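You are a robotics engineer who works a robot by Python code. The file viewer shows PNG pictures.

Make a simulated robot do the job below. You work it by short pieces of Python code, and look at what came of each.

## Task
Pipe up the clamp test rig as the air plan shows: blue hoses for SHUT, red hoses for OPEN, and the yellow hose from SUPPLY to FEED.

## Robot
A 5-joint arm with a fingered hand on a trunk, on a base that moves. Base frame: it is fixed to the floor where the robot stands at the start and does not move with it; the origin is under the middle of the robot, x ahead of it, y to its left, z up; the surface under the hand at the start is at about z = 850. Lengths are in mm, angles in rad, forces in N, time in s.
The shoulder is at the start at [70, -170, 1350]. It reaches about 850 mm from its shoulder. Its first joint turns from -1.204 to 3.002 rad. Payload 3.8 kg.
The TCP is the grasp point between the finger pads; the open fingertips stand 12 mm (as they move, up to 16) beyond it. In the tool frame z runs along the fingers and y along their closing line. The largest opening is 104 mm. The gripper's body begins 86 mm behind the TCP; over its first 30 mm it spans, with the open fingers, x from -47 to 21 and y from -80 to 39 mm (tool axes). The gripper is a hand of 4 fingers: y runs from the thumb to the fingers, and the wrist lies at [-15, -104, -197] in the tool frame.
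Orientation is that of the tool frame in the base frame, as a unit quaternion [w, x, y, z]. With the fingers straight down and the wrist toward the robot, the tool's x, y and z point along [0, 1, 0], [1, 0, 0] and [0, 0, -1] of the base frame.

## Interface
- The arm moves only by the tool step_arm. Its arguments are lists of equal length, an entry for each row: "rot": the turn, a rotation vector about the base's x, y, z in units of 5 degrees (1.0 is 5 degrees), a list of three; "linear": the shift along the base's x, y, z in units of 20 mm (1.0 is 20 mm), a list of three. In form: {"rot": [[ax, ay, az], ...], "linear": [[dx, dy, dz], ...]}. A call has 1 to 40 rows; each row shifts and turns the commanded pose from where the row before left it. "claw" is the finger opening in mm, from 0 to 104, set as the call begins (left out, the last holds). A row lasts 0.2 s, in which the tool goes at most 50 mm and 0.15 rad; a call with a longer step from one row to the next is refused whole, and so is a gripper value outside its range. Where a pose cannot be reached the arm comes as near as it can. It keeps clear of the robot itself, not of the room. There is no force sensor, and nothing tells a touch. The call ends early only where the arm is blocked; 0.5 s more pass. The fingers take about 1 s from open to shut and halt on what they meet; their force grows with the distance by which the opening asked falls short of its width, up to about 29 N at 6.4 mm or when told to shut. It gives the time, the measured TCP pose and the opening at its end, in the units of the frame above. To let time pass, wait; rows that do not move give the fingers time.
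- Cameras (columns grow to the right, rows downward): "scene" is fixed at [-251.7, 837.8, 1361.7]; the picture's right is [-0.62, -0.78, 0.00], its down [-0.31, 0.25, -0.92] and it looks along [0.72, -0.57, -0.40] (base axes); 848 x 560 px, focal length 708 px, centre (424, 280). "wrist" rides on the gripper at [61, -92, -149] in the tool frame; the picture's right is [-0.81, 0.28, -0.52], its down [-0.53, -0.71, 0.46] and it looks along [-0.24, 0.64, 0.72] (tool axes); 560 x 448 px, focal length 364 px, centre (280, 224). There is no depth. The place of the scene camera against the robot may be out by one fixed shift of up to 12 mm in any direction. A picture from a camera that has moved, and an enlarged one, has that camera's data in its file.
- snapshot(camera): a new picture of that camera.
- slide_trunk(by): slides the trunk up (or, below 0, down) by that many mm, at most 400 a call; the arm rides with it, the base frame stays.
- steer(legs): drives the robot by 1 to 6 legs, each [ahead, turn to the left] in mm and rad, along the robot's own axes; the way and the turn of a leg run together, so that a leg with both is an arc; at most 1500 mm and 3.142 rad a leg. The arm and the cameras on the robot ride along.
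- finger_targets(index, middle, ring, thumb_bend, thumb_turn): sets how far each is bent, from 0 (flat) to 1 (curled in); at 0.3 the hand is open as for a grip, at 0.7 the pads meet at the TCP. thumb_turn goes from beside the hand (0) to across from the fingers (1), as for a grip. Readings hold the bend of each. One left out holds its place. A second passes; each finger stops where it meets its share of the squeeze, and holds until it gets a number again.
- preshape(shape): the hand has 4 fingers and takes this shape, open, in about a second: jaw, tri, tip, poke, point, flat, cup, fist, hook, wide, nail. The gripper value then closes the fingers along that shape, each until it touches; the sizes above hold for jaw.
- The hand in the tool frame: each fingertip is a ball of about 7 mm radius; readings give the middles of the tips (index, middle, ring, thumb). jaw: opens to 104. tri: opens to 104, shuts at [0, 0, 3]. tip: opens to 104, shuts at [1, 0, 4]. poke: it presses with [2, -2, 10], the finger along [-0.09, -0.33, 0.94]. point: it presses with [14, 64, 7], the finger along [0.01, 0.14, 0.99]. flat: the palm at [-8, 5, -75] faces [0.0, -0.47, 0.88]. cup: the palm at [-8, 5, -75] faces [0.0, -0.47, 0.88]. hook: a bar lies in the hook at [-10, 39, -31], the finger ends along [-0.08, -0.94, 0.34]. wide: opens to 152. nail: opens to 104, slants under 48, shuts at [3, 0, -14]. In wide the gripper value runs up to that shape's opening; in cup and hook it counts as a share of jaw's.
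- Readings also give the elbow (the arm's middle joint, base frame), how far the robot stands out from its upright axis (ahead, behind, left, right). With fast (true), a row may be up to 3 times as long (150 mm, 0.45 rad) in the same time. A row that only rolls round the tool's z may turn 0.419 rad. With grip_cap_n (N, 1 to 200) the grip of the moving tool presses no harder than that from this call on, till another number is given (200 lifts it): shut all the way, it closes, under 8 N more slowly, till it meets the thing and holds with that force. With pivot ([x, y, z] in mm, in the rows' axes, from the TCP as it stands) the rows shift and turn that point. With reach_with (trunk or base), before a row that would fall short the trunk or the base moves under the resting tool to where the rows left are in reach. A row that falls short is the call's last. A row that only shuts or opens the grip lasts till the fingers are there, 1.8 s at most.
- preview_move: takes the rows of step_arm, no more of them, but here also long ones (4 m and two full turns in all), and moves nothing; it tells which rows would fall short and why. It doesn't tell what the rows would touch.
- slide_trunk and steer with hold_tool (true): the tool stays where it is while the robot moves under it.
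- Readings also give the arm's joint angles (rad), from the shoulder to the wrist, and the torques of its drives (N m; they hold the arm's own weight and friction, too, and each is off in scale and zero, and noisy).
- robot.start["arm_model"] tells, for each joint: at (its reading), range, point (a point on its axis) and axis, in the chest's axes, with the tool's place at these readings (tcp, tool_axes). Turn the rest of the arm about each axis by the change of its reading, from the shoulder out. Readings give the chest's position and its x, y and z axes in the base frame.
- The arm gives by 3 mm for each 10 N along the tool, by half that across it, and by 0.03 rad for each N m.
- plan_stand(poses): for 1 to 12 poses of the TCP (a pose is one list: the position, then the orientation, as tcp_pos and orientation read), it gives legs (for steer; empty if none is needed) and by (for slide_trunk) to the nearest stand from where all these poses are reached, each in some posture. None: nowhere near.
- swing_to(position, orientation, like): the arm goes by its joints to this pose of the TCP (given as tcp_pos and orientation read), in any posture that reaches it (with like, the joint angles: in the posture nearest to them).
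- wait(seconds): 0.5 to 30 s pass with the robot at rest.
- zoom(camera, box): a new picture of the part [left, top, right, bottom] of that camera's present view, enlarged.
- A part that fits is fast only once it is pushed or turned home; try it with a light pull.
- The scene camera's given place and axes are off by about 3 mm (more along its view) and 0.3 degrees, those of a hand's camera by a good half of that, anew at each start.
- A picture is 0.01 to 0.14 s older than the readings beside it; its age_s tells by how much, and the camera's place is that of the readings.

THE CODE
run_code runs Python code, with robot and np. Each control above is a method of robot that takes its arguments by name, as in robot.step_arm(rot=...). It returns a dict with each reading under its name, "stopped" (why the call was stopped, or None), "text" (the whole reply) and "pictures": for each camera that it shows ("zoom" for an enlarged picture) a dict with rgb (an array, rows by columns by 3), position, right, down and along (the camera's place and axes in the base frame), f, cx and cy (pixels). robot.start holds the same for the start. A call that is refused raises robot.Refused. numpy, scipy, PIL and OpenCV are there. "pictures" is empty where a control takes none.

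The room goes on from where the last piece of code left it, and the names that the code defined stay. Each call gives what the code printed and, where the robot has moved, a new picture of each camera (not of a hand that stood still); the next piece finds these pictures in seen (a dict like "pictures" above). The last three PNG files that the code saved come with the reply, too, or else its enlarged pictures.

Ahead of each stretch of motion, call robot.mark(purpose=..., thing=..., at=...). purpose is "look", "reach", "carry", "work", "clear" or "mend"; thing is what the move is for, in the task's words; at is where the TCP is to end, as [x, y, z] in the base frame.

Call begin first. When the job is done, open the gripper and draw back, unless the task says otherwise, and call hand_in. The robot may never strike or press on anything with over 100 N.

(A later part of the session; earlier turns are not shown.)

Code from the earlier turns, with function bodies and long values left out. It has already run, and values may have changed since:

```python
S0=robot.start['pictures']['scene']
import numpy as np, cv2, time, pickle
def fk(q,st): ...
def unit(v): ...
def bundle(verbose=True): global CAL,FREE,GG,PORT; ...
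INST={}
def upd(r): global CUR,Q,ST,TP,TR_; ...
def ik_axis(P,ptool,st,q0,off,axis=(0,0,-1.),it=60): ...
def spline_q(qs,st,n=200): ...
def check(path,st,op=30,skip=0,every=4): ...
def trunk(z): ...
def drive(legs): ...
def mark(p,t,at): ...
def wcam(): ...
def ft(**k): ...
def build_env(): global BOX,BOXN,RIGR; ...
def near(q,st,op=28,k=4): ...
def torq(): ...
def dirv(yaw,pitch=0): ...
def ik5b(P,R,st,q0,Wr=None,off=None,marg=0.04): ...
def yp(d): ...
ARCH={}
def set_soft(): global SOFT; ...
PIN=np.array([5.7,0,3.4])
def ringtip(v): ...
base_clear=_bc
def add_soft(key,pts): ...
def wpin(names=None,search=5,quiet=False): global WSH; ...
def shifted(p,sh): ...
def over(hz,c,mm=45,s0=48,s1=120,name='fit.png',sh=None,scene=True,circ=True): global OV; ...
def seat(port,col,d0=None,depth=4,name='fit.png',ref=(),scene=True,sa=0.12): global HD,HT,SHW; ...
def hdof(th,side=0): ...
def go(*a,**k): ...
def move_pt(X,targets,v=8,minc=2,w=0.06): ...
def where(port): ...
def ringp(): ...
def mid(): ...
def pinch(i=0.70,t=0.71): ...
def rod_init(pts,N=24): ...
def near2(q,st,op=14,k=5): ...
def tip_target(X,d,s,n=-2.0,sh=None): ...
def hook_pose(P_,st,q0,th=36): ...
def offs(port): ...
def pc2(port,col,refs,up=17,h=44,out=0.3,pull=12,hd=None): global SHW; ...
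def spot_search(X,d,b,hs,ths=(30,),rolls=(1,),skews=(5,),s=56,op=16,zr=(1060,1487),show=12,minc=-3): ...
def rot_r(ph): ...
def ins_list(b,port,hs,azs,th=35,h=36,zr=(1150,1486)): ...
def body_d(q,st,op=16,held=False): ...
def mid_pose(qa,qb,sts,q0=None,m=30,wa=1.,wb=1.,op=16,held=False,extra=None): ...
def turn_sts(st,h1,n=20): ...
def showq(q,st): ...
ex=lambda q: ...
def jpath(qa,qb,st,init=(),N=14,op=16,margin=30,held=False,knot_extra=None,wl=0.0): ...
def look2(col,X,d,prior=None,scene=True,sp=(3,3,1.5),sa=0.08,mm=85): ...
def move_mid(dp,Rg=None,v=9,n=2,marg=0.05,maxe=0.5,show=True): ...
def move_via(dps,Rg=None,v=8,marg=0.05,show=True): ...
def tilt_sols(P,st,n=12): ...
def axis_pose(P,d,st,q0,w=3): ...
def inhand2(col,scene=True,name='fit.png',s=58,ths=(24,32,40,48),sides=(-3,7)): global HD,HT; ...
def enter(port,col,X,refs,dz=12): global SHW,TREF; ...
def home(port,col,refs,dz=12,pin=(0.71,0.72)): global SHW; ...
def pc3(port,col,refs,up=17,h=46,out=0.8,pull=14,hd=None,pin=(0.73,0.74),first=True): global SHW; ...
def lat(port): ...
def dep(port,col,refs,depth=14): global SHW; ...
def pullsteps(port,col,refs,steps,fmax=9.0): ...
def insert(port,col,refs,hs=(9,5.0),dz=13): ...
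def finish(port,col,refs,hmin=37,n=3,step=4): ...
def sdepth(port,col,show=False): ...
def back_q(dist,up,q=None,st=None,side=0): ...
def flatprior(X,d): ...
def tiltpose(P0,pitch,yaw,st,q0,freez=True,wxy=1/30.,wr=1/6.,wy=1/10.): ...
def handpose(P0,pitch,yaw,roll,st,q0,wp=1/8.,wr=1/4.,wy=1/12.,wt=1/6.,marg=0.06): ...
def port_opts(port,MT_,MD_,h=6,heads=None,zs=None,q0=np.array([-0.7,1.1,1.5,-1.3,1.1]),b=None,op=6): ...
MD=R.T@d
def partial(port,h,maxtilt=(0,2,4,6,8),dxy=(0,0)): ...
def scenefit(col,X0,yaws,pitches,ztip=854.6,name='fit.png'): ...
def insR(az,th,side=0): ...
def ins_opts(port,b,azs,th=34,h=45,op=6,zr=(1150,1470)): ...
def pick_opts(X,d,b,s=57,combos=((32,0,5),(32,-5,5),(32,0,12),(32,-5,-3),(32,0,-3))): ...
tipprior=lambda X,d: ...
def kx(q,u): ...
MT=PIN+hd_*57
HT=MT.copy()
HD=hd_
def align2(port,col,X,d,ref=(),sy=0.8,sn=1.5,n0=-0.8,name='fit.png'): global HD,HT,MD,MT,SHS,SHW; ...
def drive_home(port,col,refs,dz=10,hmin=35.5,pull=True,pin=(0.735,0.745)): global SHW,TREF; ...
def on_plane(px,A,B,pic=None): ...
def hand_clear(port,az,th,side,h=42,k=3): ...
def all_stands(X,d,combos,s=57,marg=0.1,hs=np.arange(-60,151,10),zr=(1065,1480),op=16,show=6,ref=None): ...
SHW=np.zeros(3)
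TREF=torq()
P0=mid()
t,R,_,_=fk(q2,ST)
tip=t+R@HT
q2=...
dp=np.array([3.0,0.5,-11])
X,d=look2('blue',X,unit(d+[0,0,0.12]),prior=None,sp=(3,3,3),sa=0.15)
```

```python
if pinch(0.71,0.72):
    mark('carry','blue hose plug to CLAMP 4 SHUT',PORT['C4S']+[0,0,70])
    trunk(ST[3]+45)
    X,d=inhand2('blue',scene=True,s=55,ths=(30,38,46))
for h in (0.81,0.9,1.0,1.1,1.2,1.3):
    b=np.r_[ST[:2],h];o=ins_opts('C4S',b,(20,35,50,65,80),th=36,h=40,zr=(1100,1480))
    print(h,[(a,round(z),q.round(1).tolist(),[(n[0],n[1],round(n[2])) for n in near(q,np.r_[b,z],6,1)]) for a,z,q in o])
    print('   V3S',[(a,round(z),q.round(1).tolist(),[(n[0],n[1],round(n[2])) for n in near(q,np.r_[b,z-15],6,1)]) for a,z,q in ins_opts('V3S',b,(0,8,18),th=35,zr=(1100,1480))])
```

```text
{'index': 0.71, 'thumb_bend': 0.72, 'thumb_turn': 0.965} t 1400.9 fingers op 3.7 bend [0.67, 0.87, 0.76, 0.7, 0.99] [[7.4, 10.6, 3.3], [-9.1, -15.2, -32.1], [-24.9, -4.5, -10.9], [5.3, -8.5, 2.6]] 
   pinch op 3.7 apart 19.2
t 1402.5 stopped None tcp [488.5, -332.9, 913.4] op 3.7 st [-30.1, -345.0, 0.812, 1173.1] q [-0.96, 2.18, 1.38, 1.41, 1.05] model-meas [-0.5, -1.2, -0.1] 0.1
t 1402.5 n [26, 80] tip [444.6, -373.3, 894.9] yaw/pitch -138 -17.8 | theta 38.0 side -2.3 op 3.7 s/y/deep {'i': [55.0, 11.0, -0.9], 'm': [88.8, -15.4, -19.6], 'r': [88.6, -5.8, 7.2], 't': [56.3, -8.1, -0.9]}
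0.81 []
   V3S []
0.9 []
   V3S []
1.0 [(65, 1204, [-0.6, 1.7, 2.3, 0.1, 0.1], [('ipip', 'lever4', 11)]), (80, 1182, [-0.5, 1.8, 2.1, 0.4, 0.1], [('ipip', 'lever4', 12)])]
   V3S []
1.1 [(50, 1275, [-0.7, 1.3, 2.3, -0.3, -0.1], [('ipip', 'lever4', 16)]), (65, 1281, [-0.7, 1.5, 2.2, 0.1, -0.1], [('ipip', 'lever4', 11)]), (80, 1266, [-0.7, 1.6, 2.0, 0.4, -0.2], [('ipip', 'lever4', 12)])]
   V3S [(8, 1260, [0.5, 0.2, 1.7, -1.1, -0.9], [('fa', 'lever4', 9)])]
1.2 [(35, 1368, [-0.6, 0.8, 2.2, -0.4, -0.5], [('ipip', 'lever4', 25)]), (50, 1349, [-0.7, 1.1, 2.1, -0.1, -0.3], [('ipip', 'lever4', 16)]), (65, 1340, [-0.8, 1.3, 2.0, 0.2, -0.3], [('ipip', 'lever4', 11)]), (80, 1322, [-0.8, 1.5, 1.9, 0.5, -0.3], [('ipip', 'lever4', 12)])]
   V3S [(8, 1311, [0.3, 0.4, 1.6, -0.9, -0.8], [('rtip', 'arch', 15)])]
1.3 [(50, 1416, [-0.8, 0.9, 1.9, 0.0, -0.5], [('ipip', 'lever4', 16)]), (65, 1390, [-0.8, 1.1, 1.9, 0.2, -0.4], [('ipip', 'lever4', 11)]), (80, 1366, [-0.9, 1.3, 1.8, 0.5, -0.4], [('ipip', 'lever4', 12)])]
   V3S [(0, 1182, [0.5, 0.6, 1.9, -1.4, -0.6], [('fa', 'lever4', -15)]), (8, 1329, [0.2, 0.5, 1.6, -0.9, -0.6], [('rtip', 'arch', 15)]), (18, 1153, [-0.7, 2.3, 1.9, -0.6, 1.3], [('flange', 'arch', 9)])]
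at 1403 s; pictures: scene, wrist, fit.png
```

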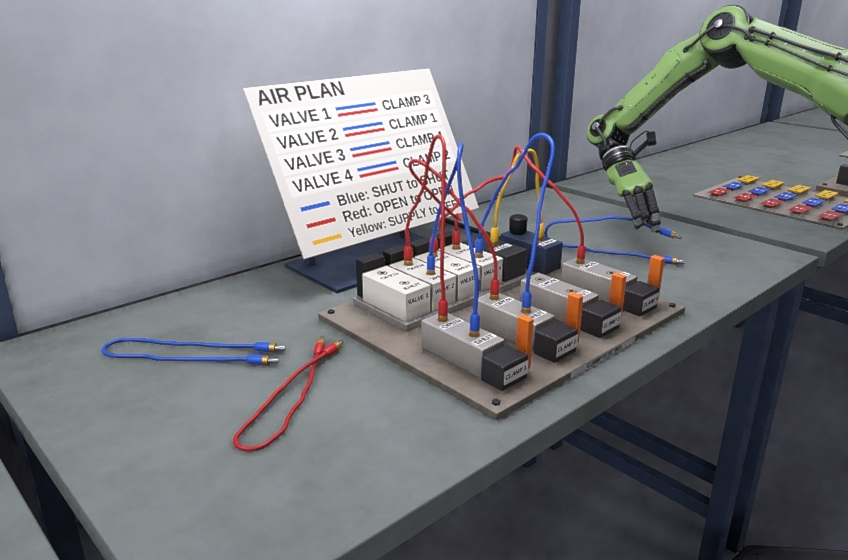

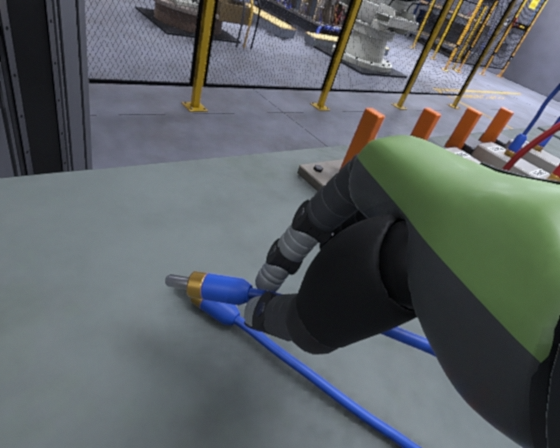

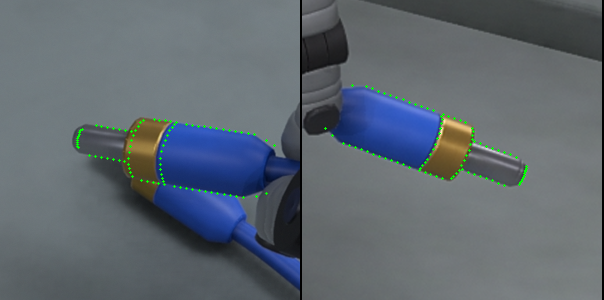

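```python
pinch(0.72,0.73)
H2=1.27;HD=hdof(37,0);HT=PIN+HD*56
o=ins_opts('C4S',np.r_[ST[:2],H2],(48,),th=37,h=62,zr=(1100,1480));print(o)
_,zI,qI=o[0];zc=zI+48
trunk(ST[3]+130)
def kx(q,u):
    t,R,_,_=fk(q,ST);p=t+R@PIN
    return np.array([max(R[2,1]-0.02,0)*20,max(990-p[2],0)/10 if u>0.2 else 0])
st=np.r_[ST[:3],zc];print(showq(qI,ST),showq(qI,st),showq(Q,st))
def kx(q,u): return np.array([max(fk(q,st)[1][2,1]-0.02,0)*20])
path=jpath(Q,qI,st,op=6,held=True,knot_extra=kx);c=check(path,st,6)
for q in list(path[::33])+[path[-1]]: print(q.round(2),showq(q,st),fk(q,st)[1][2,1].round(2))
print(min([near(qI,s,6,1)[0] for s in turn_sts(st,H2,12)],key=lambda a:a[2]))
```

```text
{'index': 0.72, 'thumb_bend': 0.73, 'thumb_turn': 0.965} t 1403.4 fingers op 3.4 bend [0.67, 0.87, 0.76, 0.7, 0.99] [[6.3, 10.3, 4.0], [-9.1, -15.2, -32.1], [-24.8, -5.6, -11.3], [5.3, -8.5, 2.6]] 
   pinch op 3.4 apart 18.9
[(48, np.float64(1419.7583487125903), array([-0.75,  0.92,  2.01, -0.08, -0.41]))]
t 1406.1 stopped None tcp [489.1, -334.5, 1042.8] op 3.4 st [-29.5, -345.0, 0.812, 1303.9] q [-0.96, 2.18, 1.38, 1.41, 1.04] model-meas [-0.3, 0.1, -0.2] 0.22
([465, -308, 855], 'plug', (-5, -90), 'z', (22, -37)) ([465, -308, 1018], 'plug', (-5, -90), 'z', (22, -37)) ([484, -339, 1205], 'plug', (-140, -16), 'z', (-168, -66))
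path: min clear (159.7, 'ttip', 'table') at 1.0 self 203 z 1025.0 1206.0 len 207.0
[-0.96  2.18  1.38  1.41  1.04] ([484, -339, 1205], 'plug', (-140, -16), 'z', (-168, -66)) 0.23
[-1.03  2.31  1.43  1.09  1.16] ([505, -309, 1158], 'plug', (-139, -19), 'z', (-135, -72)) -0.03
[-1.    2.2   1.61  0.75  0.94] ([505, -302, 1114], 'plug', (-138, -35), 'z', (-99, -87)) -0.04
[-0.94  1.96  1.76  0.5   0.59] ([498, -306, 1086], 'plug', (-139, -52), 'z', (44, -75)) 0.01
[-0.89  1.66  1.88  0.29  0.24] ([489, -310, 1064], 'plug', (-144, -68), 'z', (41, -59)) 0.02
[-0.82  1.3   1.96  0.1  -0.09] ([478, -312, 1043], 'plug', (-155, -81), 'z', (33, -46)) 0.02
[-0.75  0.94  2.01 -0.07 -0.4 ] ([465, -309, 1019], 'plug', (-178, -90), 'z', (22, -37)) 0.0
[-0.75  0.92  2.01 -0.08 -0.41] ([465, -308, 1018], 'plug', (-5, -90), 'z', (22, -37)) -0.0
('ttip', 'arch', 63.9)
at 1406 s; pictures: scene, wrist
```

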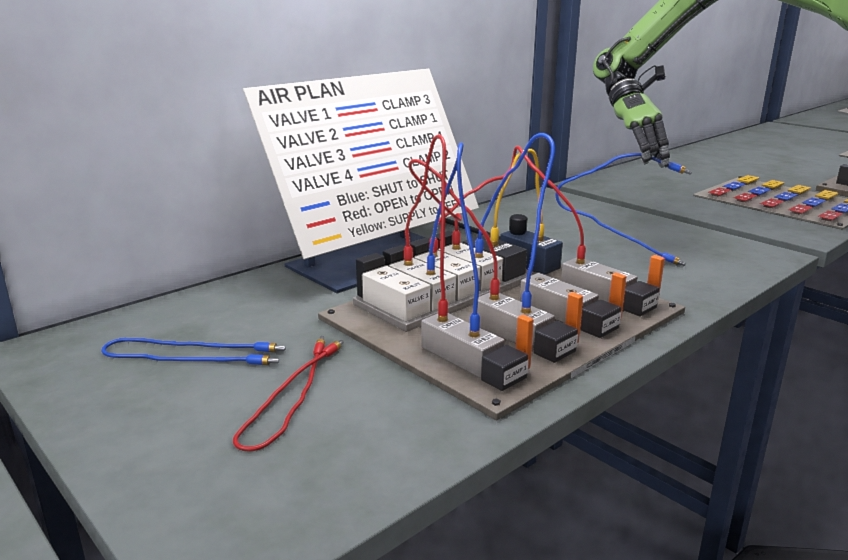

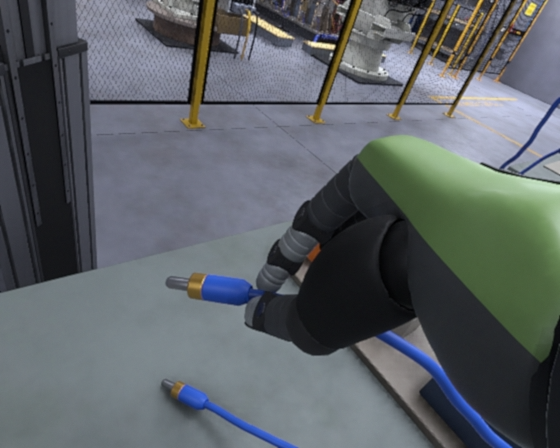

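```python
k=int(len(path)*0.3)
go(path[:k+1],v=14,w=0.08,quiet=True)
trunk(zc)
go(spline_q([Q]+list(path[k+14::14])+[path[-1]],ST),v=14,w=0.08,quiet=True);print(CUR['opening'],Q.round(2))
X,d=inhand2('blue',scene=True,s=56,ths=(30,38,46))
```

```text
t 1410.8 stopped None tcp [510.8, -298.4, 1118.1] op 3.4 st [-29.2, -343.8, 0.812, 1465.3] q [-1.01, 2.24, 1.58, 0.8, 1.0] model-meas [0.3, 1.4, 2.3] 0.19
3.4 [-0.74  0.92  2.   -0.08 -0.42]
t 1414.6 n [69, 33] tip [465.8, -300.1, 960.9] yaw/pitch 92 -83.8 | theta 39.0 side 5.8 op 3.4 s/y/deep {'i': [55.2, 9.7, -1.6], 'm': [92.2, -12.7, -19.5], 'r': [90.4, -2.6, 6.3], 't': [58.7, -8.9, -1.6]}
at 1415 s; pictures: scene, wrist, fit.png
```

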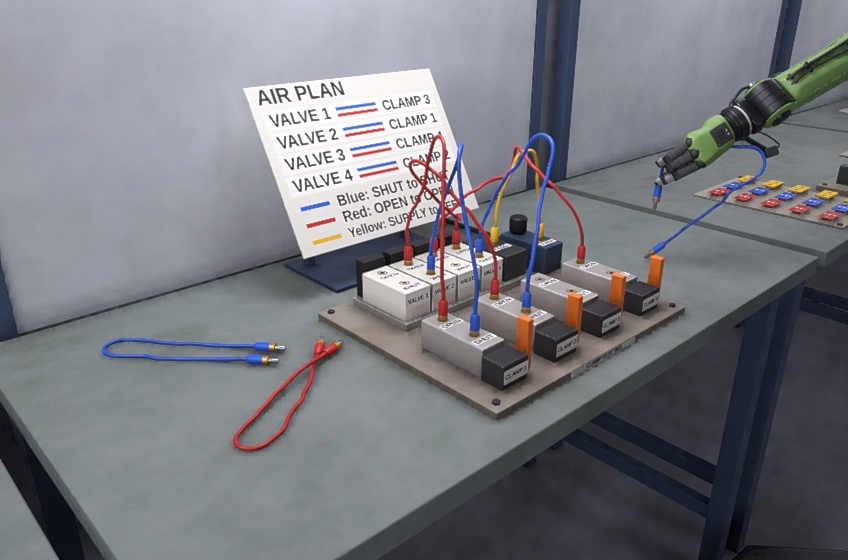

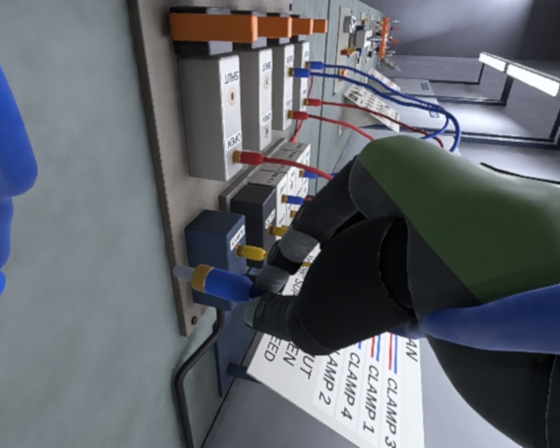

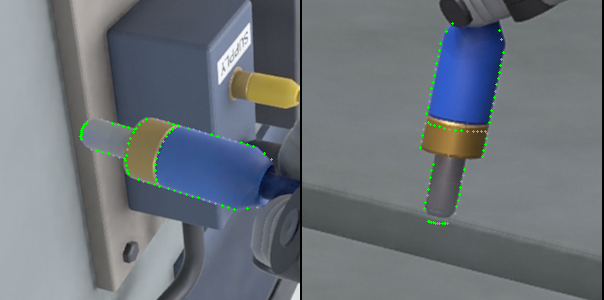

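```python
z=robot.zoom(camera='scene',box=[670,90,820,190])
z=robot.zoom(camera='scene',box=[610,150,790,280])
print(wcam()['position'].round() if isinstance(wcam(),dict) else wcam())
```

```text
[ 356. -451. 1065.]
at 1415 s; pictures: 3291_zoom.png, 3292_zoom.png
```

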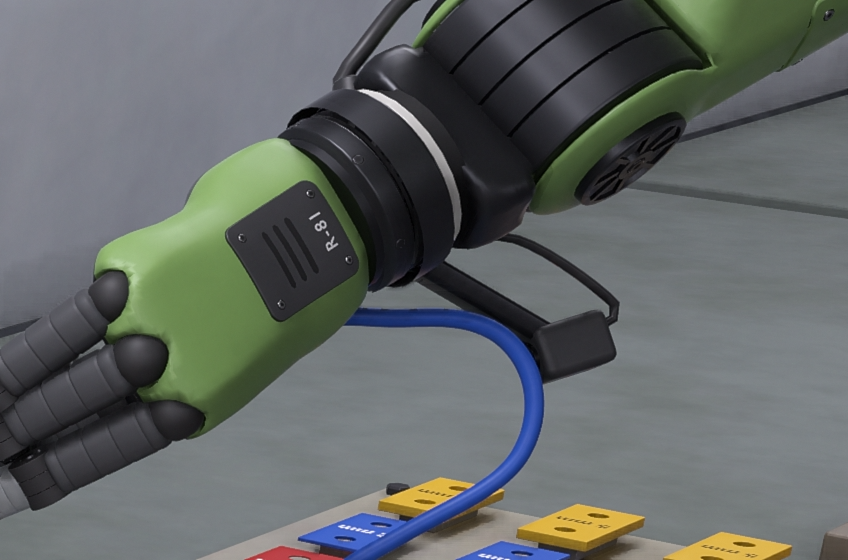

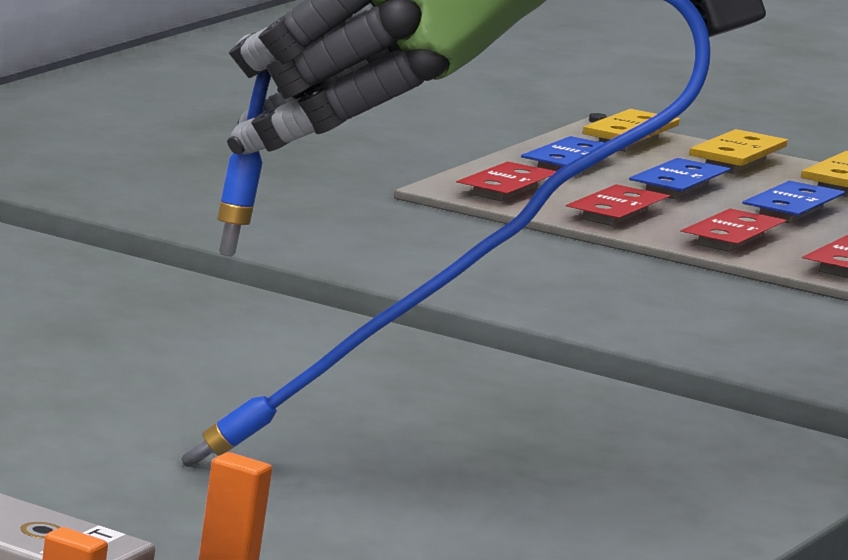

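```python
drive([[0,H2-ST[2]]])
trunk(ST[3]-30)
X,d=inhand2('blue',scene=True,s=56,ths=(30,38,46),sides=(-3,7,15))
X,d=align2('C4S','blue',X,d,ref=['C3S','C3O'])
```

```text
t 1417.2 stopped None tcp [397.4, -92.6, 1023.1] op 3.5 st [-30.1, -344.8, 1.269, 1465.3] q [-0.74, 0.92, 2.0, -0.08, -0.42] model-meas [1.0, -0.5, -0.6] 0.12
t 1418.3 stopped None tcp [397.8, -93.1, 992.6] op 3.3 st [-29.7, -344.3, 1.268, 1435.3] q [-0.74, 0.93, 2.01, -0.08, -0.41] model-meas [1.0, 0.9, 1.0] 0.21
t 1418.3 n [56, 45] tip [395.5, -86.7, 932.5] yaw/pitch 113 -83.8 | theta 39.6 side 5.8 op 3.3 s/y/deep {'i': [52.1, 9.5, -1.6], 'm': [89.3, -12.8, -19.0], 'r': [87.2, -2.8, 6.8], 't': [55.6, -9.1, -1.6]}
  theta 39.5 side 5.8 {'i': [52.2, 9.4, 1.5], 'm': [89.5, -12.4, 19.5], 'r': [87.4, -3.0, -6.5], 't': [55.8, -9.1, 1.9]} op 3.3
   n [57, 56] tip-port [-1.22, 6.83, 24.41] tilt [-2.6, 5.6] parallax 114.0 prior [0.2 1.7]
at 1418 s; pictures: scene, wrist, fit.png
```

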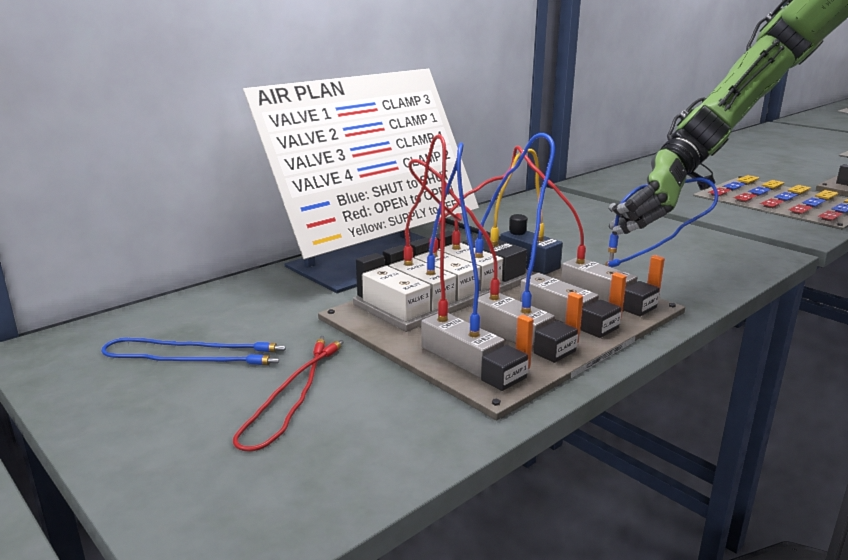

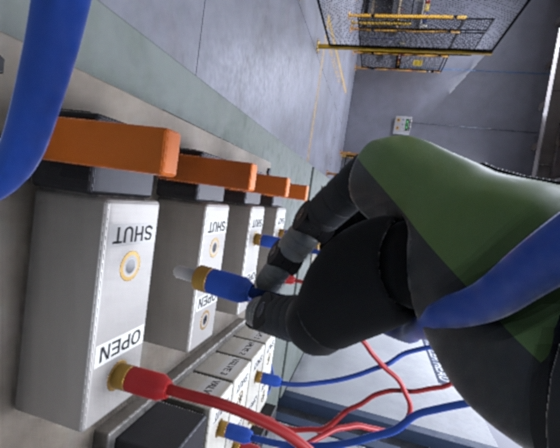

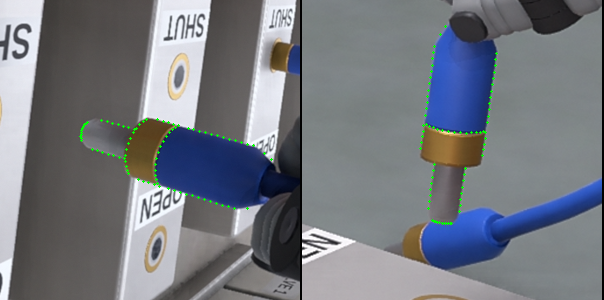

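```python
def over_mouth(port,col,refs,h=5.5):
    q=partial(port,h)
    if q is None: return None
    t,R,_,_=fk(Q,ST);X_=t+R@MT;dn=R.T@np.array([0,0,-1.]);P_=PORT[port];off=X_-P_
    qh=ik_axis(P_+[off[0]*0.25,off[1]*0.25,(off[2]+h)/2],unit(MD+(dn-MD)*0.35),ST,Q,MT)[0]
    path=spline_q([Q,qh,q],ST);tz=min((fk(a,ST)[0]+fk(a,ST)[1]@MT)[2] for a in path[::10])-P_[2]
    print('at depth:',[(n[0],n[1],round(n[2])) for n in near(q,ST-[0,0,0,h+19],6,3)],'lowest',round(tz,1))
    if tz<h-1.5: return None
    go(path,v=7,w=0.04,acc=4,v1=3,quiet=True);t,R,_,_=fk(Q,ST)
    return align2(port,col,t+R@MT,R@MD,ref=refs)
def into_mouth(port,col,refs,X):
    global TREF,SHW
    P_=PORT[port];mark('work',f'{col} hose plug into {port}',P_+[0,0,42])
    move_pt(X,[P_+[0,0,2.5],P_+[0,0,-1],P_+[0,0,-4]],v=5,minc=-40);TREF=torq();SHW=wpin(refs)
    X,d=seat(port,col,d0=np.zeros(3),depth=4,sa=0.06,name=None);where(port)
    return np.linalg.norm((X-P_)[:2])<1.5 and (X-P_)[2]<-1.8 and abs(d[2])>0.985
P=PORT['C4S'];refs=['C3S','C3O']
o=over_mouth('C4S','blue',refs)
if o is not None:
    X,d=o
    if np.linalg.norm((X-P)[:2])<2.5 and abs(d[2])>0.996: print('IN',into_mouth('C4S','blue',refs,X))
r=over(None,P+[0,0,28],mm=45,sh=SHW)
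```

```text
tilt left 0 [-0.64  0.68  2.09 -0.47 -0.54] az 29 [('idip', 'lever4', 39.2), ('ipip', 'lever4', 39.5), ('tip_', 'lever4', 43.0)]
at depth: [('ipip', 'lever4', 24), ('itip', 'C4', 27), ('tmcp', 'lever4', 27)] lowest 6.7
  theta 38.5 side 6.4 {'i': [54.4, 10.2, 0.9], 'm': [91.5, -11.2, 19.6], 'r': [89.8, -1.8, -6.5], 't': [58.1, -8.3, 1.4]} op 3.3
   n [65, 52] tip-port [0.22, -0.34, 5.04] tilt [-1.0, 0.0] parallax 98.0 prior [1.2 1.3]
t 1421.4 az 28 op 3.6 clear 33
wpin ['C3S'] [1.6 0.1 1.2] res 0.02
seat n [57, 45] tip-port [-0.2, 0.2, -2.7] top leans [0.2, 0.3]
  theta 38.9 side 5.7 {'i': [52.5, 8.3, -0.6], 'm': [89.5, -13.6, 17.8], 'r': [87.7, -4.1, -8.3], 't': [56.0, -10.2, -0.2]} op 3.6
  out/left/up  mid [0.6, -0.5, 51.6] index [0.1, 8.8, 49.8] thumb [1.2, -9.8, 53.3] az 28 op 3.6 [('ipip', 'lever4', 33.8), ('idip', 'lever4', 36.3)]
IN True
at 1421 s; pictures: scene, wrist, fit.png
```

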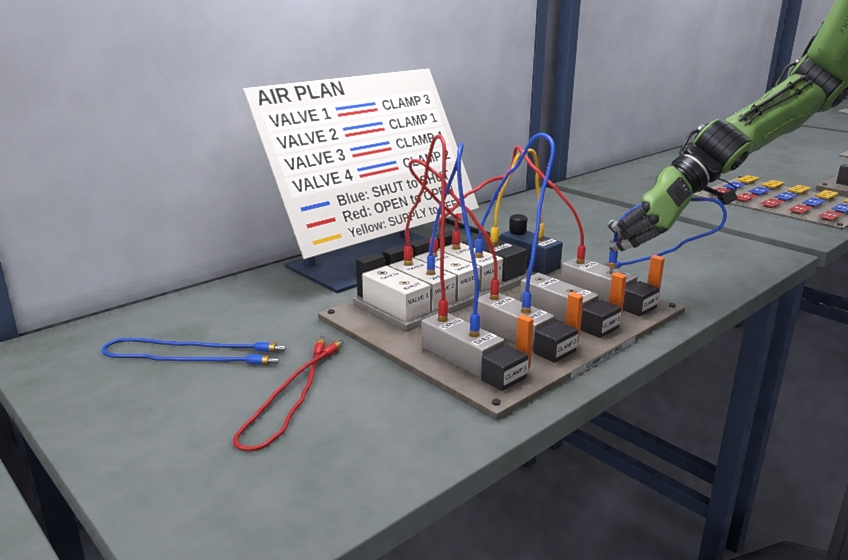

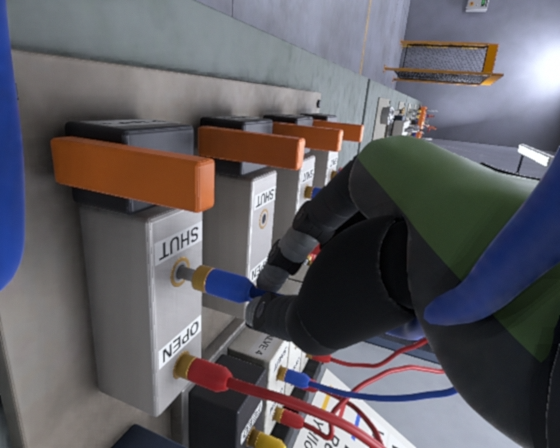

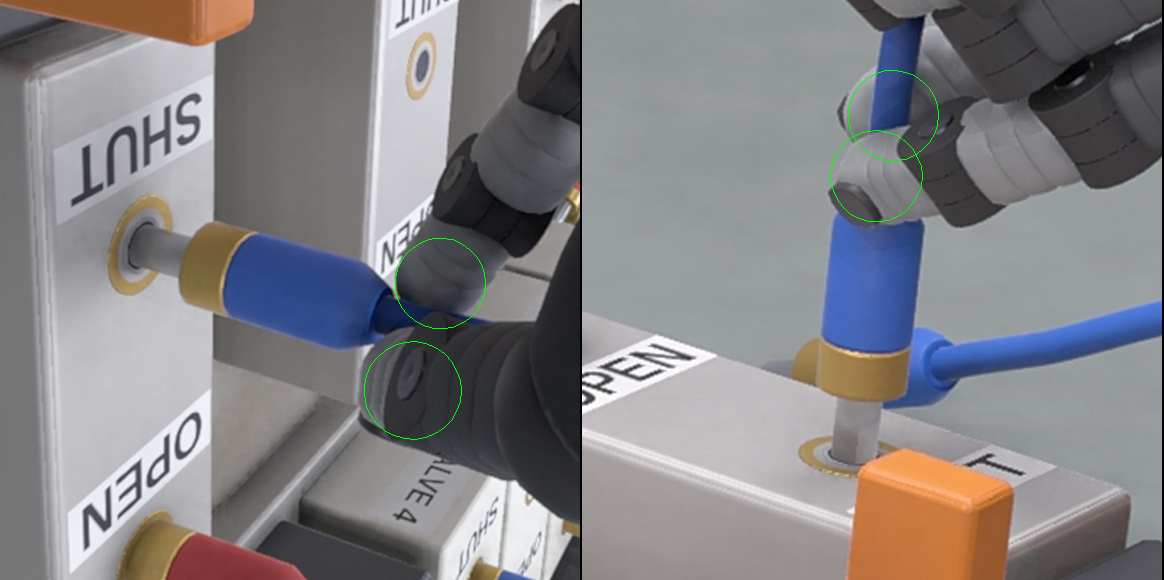

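```python
print(drive_home('C4S','blue',refs,dz=11,hmin=34))
r=over(None,P+[0,0,25],mm=42,sh=SHW)
```

```text
{'index': 0.735, 'thumb_bend': 0.745, 'thumb_turn': 0.965} t 1422.3 fingers op 3.6 bend [0.68, 0.87, 0.76, 0.69, 0.99] [[6.6, 10.5, 4.3], [-9.1, -15.2, -32.1], [-24.8, -5.6, -11.3], [5.1, -8.1, 3.1]] 
   pinch op 3.6 apart 18.7
t 1423.6 stopped None tcp [396.5, -92.9, 957.3] op 3.4 st [-31.1, -344.9, 1.268, 1424.6] q [-0.62, 0.64, 2.06, -0.45, -0.58] model-meas [-0.6, 0.4, -2.0] 0.12
wpin ['C3S'] [-0.7  0.4  0.5] res 0.01
>>> F [-0.3 -3.   8.2] offs [-0.4  1.3 43.6]
t 1424.0 tcp [396.4, -92.8, 956.5] op 3.4 torq [-3.95  5.96  2.09 -0.28  0.28] F [-0.4 -2.1  9.9]
wpin ['C3S'] [0.2 0.4 1.4] res 0.02
>>> F [-0.4 -2.1  9.9] offs [ 0.3  1.1 43.7] op 3.4
t 1424.8 stopped None tcp [395.1, -90.9, 953.1] op 2.5 st [-32.3, -345.4, 1.268, 1422.4] q [-0.62, 0.64, 2.06, -0.45, -0.58] model-meas [-0.9, -1.3, 0.6] 0.14
wpin ['C3S'] [ 0.5 -0.3 -0.3] res 0.01
>>> F [-1.3 -3.2 14.9] offs [ 0.1  2.6 38.7] op 2.5
t 1425.7 stopped None tcp [396.2, -91.6, 949.8] op 2.7 st [-32.0, -345.1, 1.268, 1419.0] q [-0.62, 0.64, 2.06, -0.45, -0.57] model-meas [-0.8, -0.3, 1.4] 0.08
wpin [] [0. 0. 0.] res None
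>>> F [ 1.  -3.2 14.8] offs [-0.3  2.9 35.5] op 2.7
t 1426.5 stopped None tcp [396.5, -90.5, 949.0] op 2.6 st [-31.2, -346.1, 1.268, 1415.5] q [-0.62, 0.65, 2.06, -0.45, -0.57] model-meas [-0.8, -1.5, 0.5] 0.07
wpin [] [0. 0. 0.] res None
>>> F [ 3.2 -5.7 21.9] offs [-0.1  4.5 33.9] op 2.6
wpin [] [0. 0. 0.] res None
seat n [24, 25] tip-port [-0.5, -0.1, -14.3] top leans [-1.6, 2.2]
  theta 39.0 side 2.8 {'i': [47.0, 11.4, -1.5], 'm': [83.1, -13.6, 17.7], 'r': [82.2, -3.9, -8.1], 't': [49.7, -7.2, -0.1]} op 2.6
>>> DEPTH 14.3
  out/left/up  mid [-0.1, 4.5, 33.9] index [-0.1, 13.8, 32.1] thumb [-0.2, -4.7, 35.7] az 28 op 2.6 [('tmcp', 'lever4', 24.6), ('ipip', 'lever4', 25.4)]
t 1427.4 stopped None tcp [397.5, -92.3, 954.8] op 2.5 st [-29.8, -344.5, 1.269, 1424.3] q [-0.63, 0.65, 2.05, -0.45, -0.57] model-meas [0.3, -2.4, -1.4] 0.07
>>> PULL [-1.3 -1.5 -0.4] op 2.5
t 1428.0 stopped None tcp [399.6, -93.9, 956.7] op 2.5 st [-29.0, -344.4, 1.268, 1429.6] q [-0.62, 0.64, 2.05, -0.45, -0.57] model-meas [0.3, -0.3, 0.5] 0.18
>>> PULL [-0.7 -0.1 -6.2] op 2.5
wpin ['C3S'] [-0.1  0.2  0.6] res 0.01
seat n [39, 30] tip-port [-0.5, 0.2, -14.6] top leans [1.1, -0.9]
  theta 38.9 side 7.3 {'i': [53.5, 9.6, -0.9], 'm': [91.9, -11.6, 16.4], 'r': [91.0, -2.2, -8.2], 't': [59.2, -7.6, 0.3]} op 2.5
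>>> DEPTH 14.6
True
at 1428 s; pictures: scene, wrist, fit.png
```

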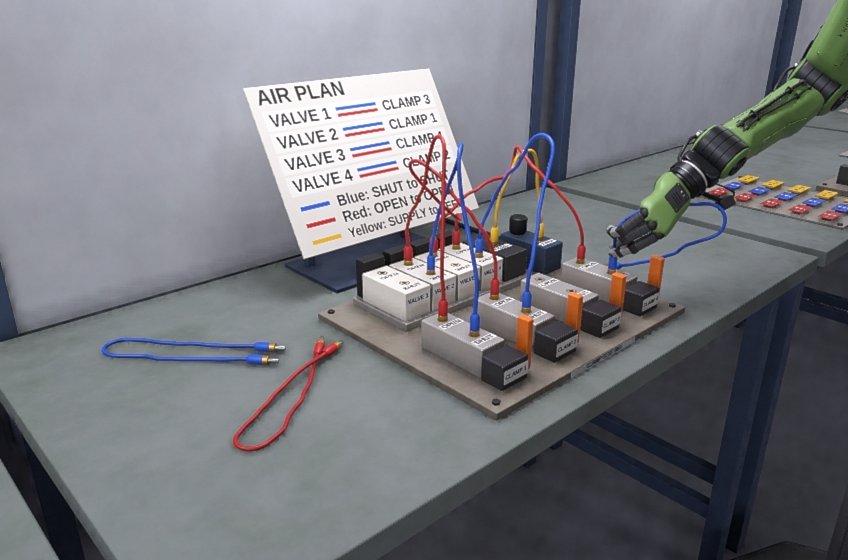

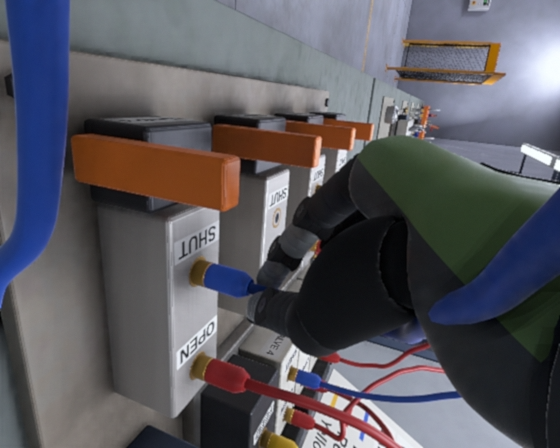

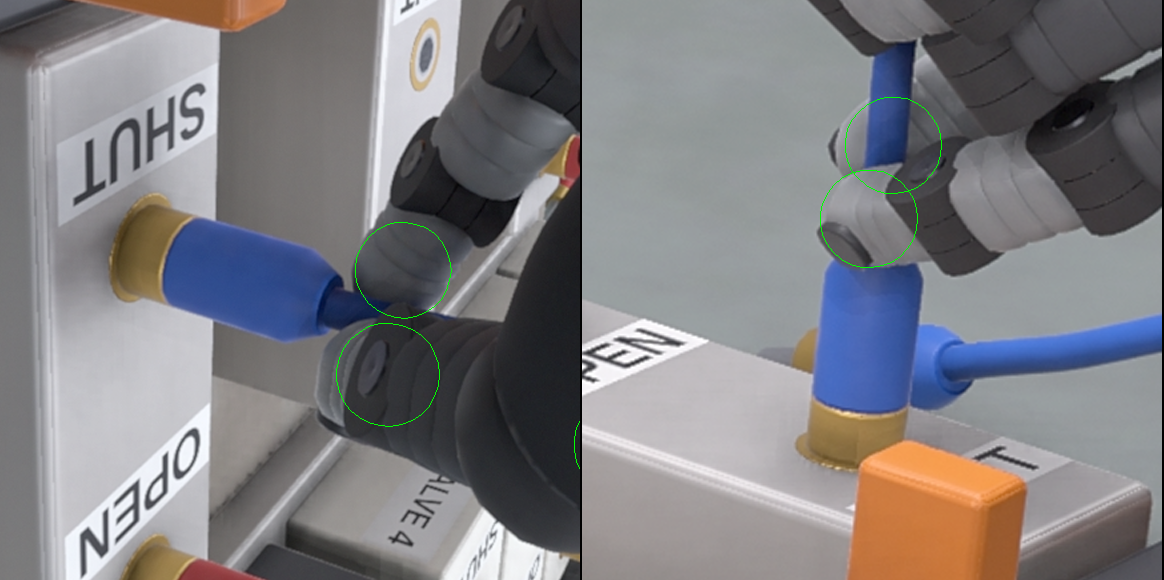

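```python
INST['C4S']='blue';build_env();RING=np.array(ringtip(0.55))
qa=back_q(40,12,side=2);qb=back_q(75,10,q=qa[-1],side=35);qs=qa+qb[1:]
path=spline_q(qs,ST);c=check(path[25:],ST,16);print([showq(q,ST)[0] for q in qs],qs[-1].round(2))
if c[0]>5 and c[1]>30:
    mark('clear','blue hose at CLAMP 4 SHUT',fk(qs[-1],ST)[0])
    ft(index=0.635,thumb_bend=0.65,thumb_turn=0.965,ring=0.55)
    go(path,v=10,w=0.06,quiet=True)
    z=robot.zoom(camera='scene',box=[560,150,800,310])
```

```text
path: min clear (8.8, 'ttip', 'lever4') at 0.34 self 55 z 963.0 979.0 len 107.0
[[399, -95, 951], [387, -101, 955], [375, -106, 959], [363, -112, 963], [336, -113, 966], [308, -115, 969], [280, -116, 973]] [-0.74  0.21  2.31 -0.62 -1.01]
{'index': 0.635, 'thumb_bend': 0.65, 'thumb_turn': 0.965, 'ring': 0.55} t 1429.1 fingers op 16.4 bend [0.63, 0.86, 0.56, 0.65, 0.99] [[5.6, 15.9, 4.0], [-8.6, -14.4, -29.7], [-28.4, 25.9, -0.4], [5.2, -14.9, 2.9]]
at 1432 s; pictures: scene, wrist, 3333_zoom.png
```

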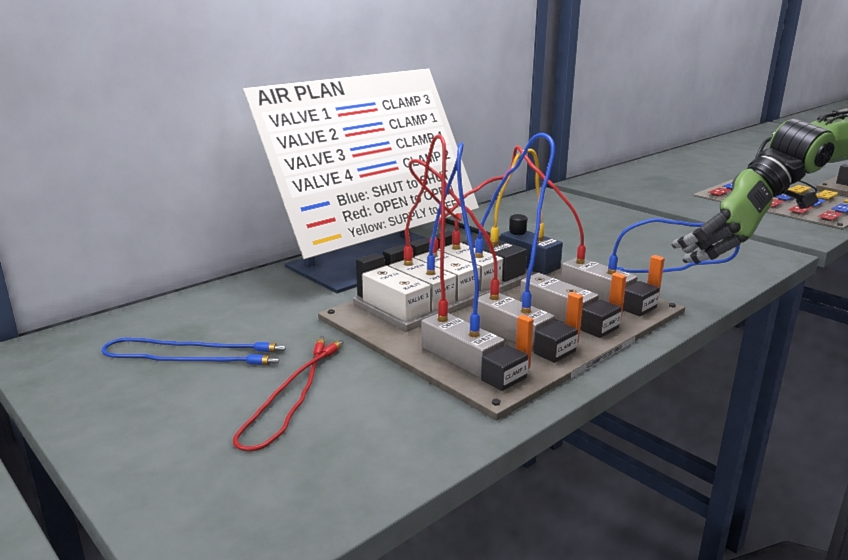

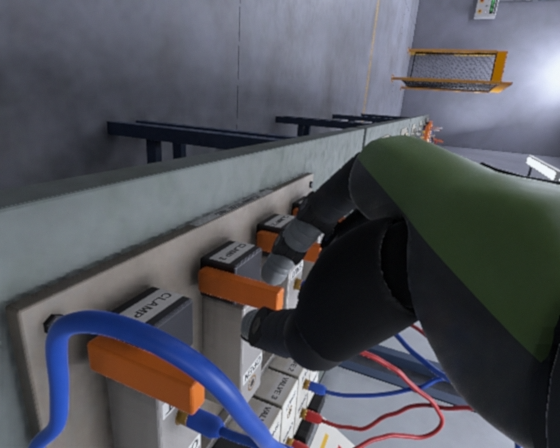

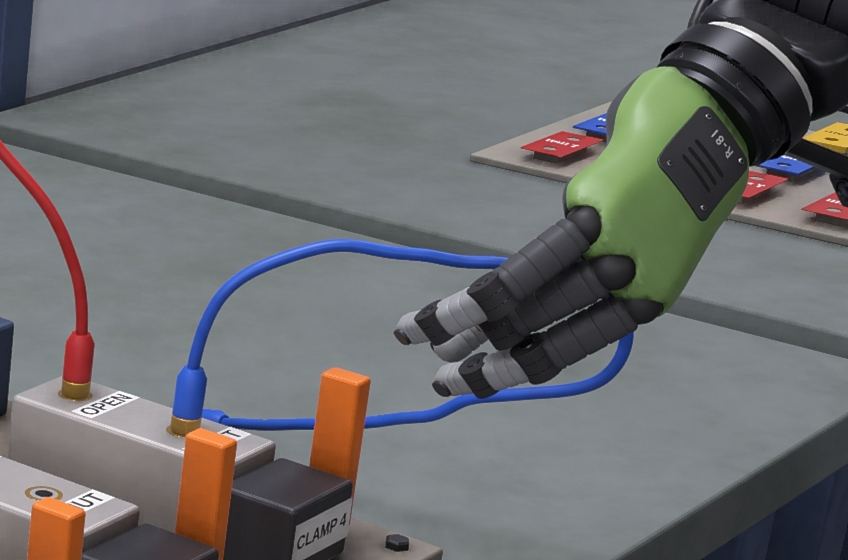

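```python
def sray(px):
    f=shifted(S0,np.zeros(3));return np.array(f['position']),unit(np.array(f['along'])+np.array(f['right'])*(px[0]-f['cx'])/f['f']+np.array(f['down'])*(px[1]-f['cy'])/f['f'])
def zpx(u,v): return (560+u*240/848,150+v*160/560)
def at_z(px,z): o,r=sray(px);return o+r*(z-o[2])/r[2]
for z_ in (862,868,874): print(z_,at_z(zpx(228,421),z_).round())
w=seen['wrist']
def wray(px): return np.array(w['position']),unit(np.array(w['along'])+np.array(w['right'])*(px[0]-w['cx'])/w['f']+np.array(w['down'])*(px[1]-w['cy'])/w['f'])
def cutrays(wp,sps):
    o1,r1=wray(wp);best=None
    for a,b in zip(sps[:-1],sps[1:]):
        for u in np.linspace(0,1,30):
            o2,r2=sray(np.array(a)*(1-u)+np.array(b)*u);A=np.c_[r1,-r2];k=np.linalg.lstsq(A,o2-o1,rcond=None)[0];e=np.linalg.norm(A@k-(o2-o1))
            if k[0]>20 and(best is None or e<best[0]): best=(e,o2+r2*k[1])
    return round(best[0],1),best[1].round()
low=[zpx(*p) for p in [(228,421),(300,425),(400,419),(470,399),(580,388),(620,360),(627,330)]];up=[zpx(*p) for p in [(192,365),(215,295),(270,260),(350,245),(500,264),(590,290),(627,330)]]
for wp in [(30,445),(50,400),(55,350)]: print('low',wp,cutrays(wp,low))
for wp in [(90,322),(150,335),(210,380),(260,435)]: print('up',wp,cutrays(wp,up))
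```

```text
862 [ 458. -218.  862.]
868 [ 449. -206.  868.]
874 [ 441. -193.  874.]
low (30, 445) (np.float64(0.0), array([ 327., -200.,  917.]))
low (50, 400) (np.float64(0.1), array([ 300., -200.,  930.]))
low (55, 350) (np.float64(0.2), array([ 256., -219.,  963.]))
up (90, 322) (np.float64(6.2), array([ 253., -213.,  974.]))
up (150, 335) (np.float64(0.0), array([ 254., -205.,  980.]))
up (210, 380) (np.float64(0.0), array([ 269., -195.,  994.]))
up (260, 435) (np.float64(0.2), array([ 306., -172., 1001.]))
at 1432 s; pictures: none, as the robot has not moved
```

```python
add_soft('b0',[PORT['C4S']+[0,0,36],(388,-101,980),(355,-132,1006),(306,-172,1001),(269,-195,994),(254,-212,972),(300,-200,930),(327,-200,917)])
XB,dB=np.array([494,-208,854.6]),dirv(-3,-18)
res=[]
for x in (-190,-150,-110,-70,-40):
    for y in (-100,-40,20,80,140,200,260,320):
        for h in np.arange(0.2,1.05,0.08):
            b=np.array([x,y,h])
            if base_clear(np.array([x]),np.array([y]),h).min()<25: continue
            io=ins_opts('V3S',b,(8,18),th=35,zr=(1150,1480))
            if not io: continue
            po=pick_opts(XB,dB,b,combos=((32,0,0),(32,0,10),(32,0,-10),(32,6,0),(32,-6,0)))
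            if not po: continue
            RING=np.array(ringtip(0.62));pc=[(c,round(z),[(n[0],n[1],round(n[2])) for n in near(q,np.r_[b,z],16,6) if n[1]!='table'][:1]) for c,z,q in po]
            keep=ARCH.pop('b0');set_soft();RING=np.array(ringtip(0.76));ic=[(a,round(z),[(n[0],n[1],round(n[2])) for n in near(q,np.r_[b,z-15],6,1)]) for a,z,q in io];ARCH['b0']=keep;set_soft()
            print((x,y,round(float(h),2)),ic,pc[:3])
```

```text
, -11)]), ((32, 6, 0), 1439, [('flange', 'arch', -21)])]
(-110, 260, 0.52) [(8, 1289, [('rtip', 'arch', 14)]), (18, 1271, [('flange', 'arch', 9)])] [((32, 6, 0), 1472, [('flange', 'arch', -21)])]
(-110, 320, 0.36) [(8, 1186, [('rtip', 'arch', 14)])] [((32, 0, 0), 1477, [('flange', 'arch', -12)]), ((32, 0, 10), 1437, [('flange', 'arch', -11)]), ((32, 6, 0), 1429, [('flange', 'arch', -21)])]
(-110, 320, 0.44) [(8, 1266, [('rtip', 'arch', 14)]), (18, 1239, [('flange', 'arch', 9)])] [((32, 0, 10), 1466, [('flange', 'arch', -11)]), ((32, 6, 0), 1459, [('flange', 'arch', -21)])]
(-110, 320, 0.52) [(8, 1327, [('rtip', 'arch', 14)]), (18, 1300, [('flange', 'arch', 9)])] [((32, 0, 10), 1478, [('flange', 'arch', -11)]), ((32, 6, 0), 1481, [('flange', 'arch', -21)])]
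(-70, -100, 1.0) [(8, 1192, [('rtip', 'arch', 14)]), (18, 1227, [('flange', 'arch', 9)])] [((32, 6, 0), 1452, [('flange', 'arch', -21)])]
(-70, -40, 0.84) [(8, 1156, [('rtip', 'arch', 14)]), (18, 1183, [('flange', 'arch', 9)])] [((32, 0, 0), 1470, [('flange', 'arch', -12)]), ((32, 0, 10), 1468, [('flange', 'arch', -11)]), ((32, 0, -10), 1476, [('wr1', 'arch', -9)])]
(-70, -40, 0.92) [(8, 1229, [('rtip', 'arch', 14)]), (18, 1268, [('flange', 'arch', 9)])] [((32, 6, 0), 1459, [('flange', 'arch', -21)])]
(-70, 20, 0.76) [(8, 1190, [('rtip', 'arch', 14)]), (18, 1221, [('flange', 'arch', 9)])] [((32, 0, 0), 1483, [('flange', 'arch', -12)]), ((32, 0, 10), 1476, [('flange', 'arch', -11)]), ((32, 6, 0), 1422, [('flange', 'arch', -21)])]
(-70, 20, 0.84) [(8, 1280, [('rtip', 'arch', 14)]), (18, 1302, [('flange', 'arch', 9)])] [((32, 6, 0), 1466, [('flange', 'arch', -21)])]
(-70, 80, 0.6) [(18, 1161, [('flange', 'arch', 9)])] [((32, 0, 0), 1452, [('flange', 'arch', -12)]), ((32, 0, 10), 1432, [('flange', 'arch', -11)]), ((32, 0, -10), 1475, [('wr1', 'arch', -9)])]
(-70, 80, 0.68) [(8, 1230, [('rtip', 'arch', 14)]), (18, 1250, [('flange', 'arch', 9)])] [((32, 0, 10), 1483, [('flange', 'arch', -11)]), ((32, 6, 0), 1434, [('flange', 'arch', -21)])]
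(-70, 80, 0.76) [(8, 1318, [('rtip', 'arch', 14)]), (18, 1323, [('flange', 'arch', 9)])] [((32, 6, 0), 1473, [('flange', 'arch', -21)])]
(-70, 140, 0.52) [(8, 1174, [('rtip', 'arch', 14)]), (18, 1185, [('flange', 'arch', 9)])] [((32, 0, 0), 1466, [('flange', 'arch', -12)]), ((32, 0, 10), 1440, [('flange', 'arch', -11)]), ((32, 6, 0), 1404, [('flange', 'arch', -21)])]
(-70, 140, 0.6) [(8, 1260, [('rtip', 'arch', 14)]), (18, 1268, [('flange', 'arch', 9)])] [((32, 0, 10), 1487, [('flange', 'arch', -11)]), ((32, 6, 0), 1444, [('flange', 'arch', -21)])]
(-70, 140, 0.68) [(8, 1337, [('rtip', 'arch', 14)]), (18, 1333, [('flange', 'arch', 9)])] [((32, 6, 0), 1479, [('flange', 'arch', -21)])]
(-70, 200, 0.44) [(8, 1194, [('rtip', 'arch', 14)]), (18, 1193, [('flange', 'arch', 9)])] [((32, 0, 0), 1476, [('flange', 'arch', -12)]), ((32, 0, 10), 1444, [('flange', 'arch', -11)]), ((32, 6, 0), 1413, [('flange', 'arch', -21)])]
(-70, 200, 0.52) [(8, 1275, [('rtip', 'arch', 14)]), (18, 1272, [('flange', 'arch', 9)])] [((32, 0, 10), 1486, [('flange', 'arch', -11)]), ((32, 6, 0), 1450, [('flange', 'arch', -21)])]
(-70, 200, 0.6) [(8, 1344, [('rtip', 'arch', 14)]), (18, 1333, [('flange', 'arch', 9)])] [((32, 6, 0), 1482, [('flange', 'arch', -21)])]
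(-70, 260, 0.36) [(8, 1195, [('rtip', 'arch', 14)]), (18, 1180, [('flange', 'arch', 9)])] [((32, 0, 0), 1480, [('flange', 'arch', -12)]), ((32, 0, 10), 1441, [('flange', 'arch', -11)]), ((32, 6, 0), 1418, [('flange', 'arch', -21)])]
(-70, 260, 0.44) [(8, 1275, [('rtip', 'arch', 14)]), (18, 1263, [('flange', 'arch', 9)])] [((32, 0, 10), 1481, [('flange', 'arch', -11)]), ((32, 6, 0), 1452, [('flange', 'arch', -21)])]
(-70, 260, 0.52) [(8, 1338, [('rtip', 'arch', 14)]), (18, 1322, [('flange', 'arch', 9)])] [((32, 6, 0), 1482, [('flange', 'arch', -21)])]
(-70, 320, 0.28) [(8, 1174, [('rtip', 'arch', 14)])] [((32, 0, 0), 1477, [('flange', 'arch', -12)]), ((32, 0, 10), 1429, [('flange', 'arch', -11)]), ((32, 6, 0), 1416, [('flange', 'arch', -21)])]
(-70, 320, 0.36) [(8, 1259, [('rtip', 'arch', 14)]), (18, 1237, [('flange', 'arch', 9)])] [((32, 0, 10), 1467, [('flange', 'arch', -11)]), ((32, 6, 0), 1449, [('flange', 'arch', -21)])]
(-70, 320, 0.44) [(8, 1322, [('rtip', 'arch', 14)]), (18, 1300, [('flange', 'arch', 9)])] [((32, 6, 0), 1477, [('flange', 'arch', -21)])]
(-40, -100, 0.92) [(18, 1151, [('flange', 'arch', 9)])] [((32, 0, 0), 1439, [('flange', 'arch', -12)]), ((32, 0, -10), 1437, [('wr1', 'arch', -9)])]
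(-40, -100, 1.0) [(8, 1188, [('rtip', 'arch', 14)]), (18, 1231, [('flange', 'arch', 9)])] [((32, 0, -10), 1482, [('wr1', 'arch', -9)]), ((32, 6, 0), 1433, [('flange', 'arch', -21)])]
(-40, -40, 0.84) [(8, 1158, [('rtip', 'arch', 14)]), (18, 1193, [('flange', 'arch', 9)])] [((32, 0, 0), 1455, [('flange', 'arch', -12)]), ((32, 0, 10), 1458, [('flange', 'arch', -11)]), ((32, 0, -10), 1456, [('wr1', 'arch', -9)])]
(-40, -40, 0.92) [(8, 1233, [('rtip', 'arch', 14)]), (18, 1282, [('flange', 'arch', 9)])] [((32, 6, 0), 1443, [('flange', 'arch', -21)])]
(-40, 20, 0.76) [(8, 1200, [('rtip', 'arch', 14)]), (18, 1239, [('flange', 'arch', 9)])] [((32, 0, 0), 1471, [('flange', 'arch', -12)]), ((32, 0, 10), 1470, [('flange', 'arch', -11)]), ((32, 0, -10), 1475, [('wr1', 'arch', -9)])]
(-40, 20, 0.84) [(8, 1303, [('rtip', 'arch', 14)]), (18, 1321, [('flange', 'arch', 9)])] [((32, 6, 0), 1454, [('flange', 'arch', -21)])]
(-40, 80, 0.6) [(8, 1164, [('rtip', 'arch', 14)]), (18, 1193, [('flange', 'arch', 9)])] [((32, 0, 0), 1447, [('flange', 'arch', -12)]), ((32, 0, 10), 1432, [('flange', 'arch', -11)]), ((32, 0, -10), 1464, [('wr1', 'arch', -9)])]
(-40, 80, 0.68) [(8, 1252, [('rtip', 'arch', 14)]), (18, 1275, [('flange', 'arch', 9)])] [((32, 0, 0), 1486, [('flange', 'arch', -12)]), ((32, 0, 10), 1481, [('flange', 'arch', -11)]), ((32, 6, 0), 1428, [('flange', 'arch', -21)])]
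(-40, 80, 0.76) [(8, 1347, [('rtip', 'arch', 14)]), (18, 1346, [('flange', 'arch', 9)])] [((32, 6, 0), 1464, [('flange', 'arch', -21)])]
(-40, 140, 0.52) [(8, 1207, [('rtip', 'arch', 14)]), (18, 1224, [('flange', 'arch', 9)])] [((32, 0, 0), 1465, [('flange', 'arch', -12)]), ((32, 0, 10), 1445, [('flange', 'arch', -11)]), ((32, 0, -10), 1487, [('wr1', 'arch', -9)])]
(-40, 140, 0.6) [(8, 1289, [('rtip', 'arch', 14)]), (18, 1297, [('flange', 'arch', 9)])] [((32, 6, 0), 1441, [('flange', 'arch', -21)])]
(-40, 140, 0.68) [(8, 1366, [('rtip', 'arch', 14)]), (18, 1358, [('flange', 'arch', 9)])] [((32, 6, 0), 1473, [('flange', 'arch', -21)])]
(-40, 200, 0.44) [(8, 1234, [('rtip', 'arch', 14)]), (18, 1238, [('flange', 'arch', 9)])] [((32, 0, 0), 1479, [('flange', 'arch', -12)]), ((32, 0, 10), 1453, [('flange', 'arch', -11)]), ((32, 6, 0), 1418, [('flange', 'arch', -21)])]
(-40, 200, 0.52) [(8, 1308, [('rtip', 'arch', 14)]), (18, 1305, [('flange', 'arch', 9)])] [((32, 6, 0), 1451, [('flange', 'arch', -21)])]
(-40, 200, 0.6) [(8, 1373, [('rtip', 'arch', 14)]), (18, 1360, [('flange', 'arch', 9)])] [((32, 6, 0), 1480, [('flange', 'arch', -21)])]
(-40, 260, 0.36) [(8, 1243, [('rtip', 'arch', 14)]), (18, 1235, [('flange', 'arch', 9)])] [((32, 0, 10), 1455, [('flange', 'arch', -11)]), ((32, 6, 0), 1426, [('flange', 'arch', -21)])]
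(-40, 260, 0.44) [(8, 1311, [('rtip', 'arch', 14)]), (18, 1300, [('flange', 'arch', 9)])] [((32, 6, 0), 1457, [('flange', 'arch', -21)])]
(-40, 260, 0.52) [(8, 1369, [('rtip', 'arch', 14)]), (18, 1353, [('flange', 'arch', 9)])] [((32, 6, 0), 1484, [('flange', 'arch', -21)])]
(-40, 320, 0.28) [(8, 1232, [('rtip', 'arch', 14)]), (18, 1212, [('flange', 'arch', 9)])] [((32, 0, 10), 1449, [('flange', 'arch', -11)]), ((32, 6, 0), 1428, [('flange', 'arch', -21)])]
(-40, 320, 0.36) [(8, 1301, [('rtip', 'arch', 14)]), (18, 1282, [('flange', 'arch', 9)])] [((32, 0, 10), 1484, [('flange', 'arch', -11)]), ((32, 6, 0), 1458, [('flange', 'arch', -21)])]
(-40, 320, 0.44) [(8, 1356, [('rtip', 'arch', 14)]), (18, 1335, [('flange', 'arch', 9)])] [((32, 6, 0), 1484, [('flange', 'arch', -21)])]
at 1432 s; pictures: none, as the robot has not moved
```

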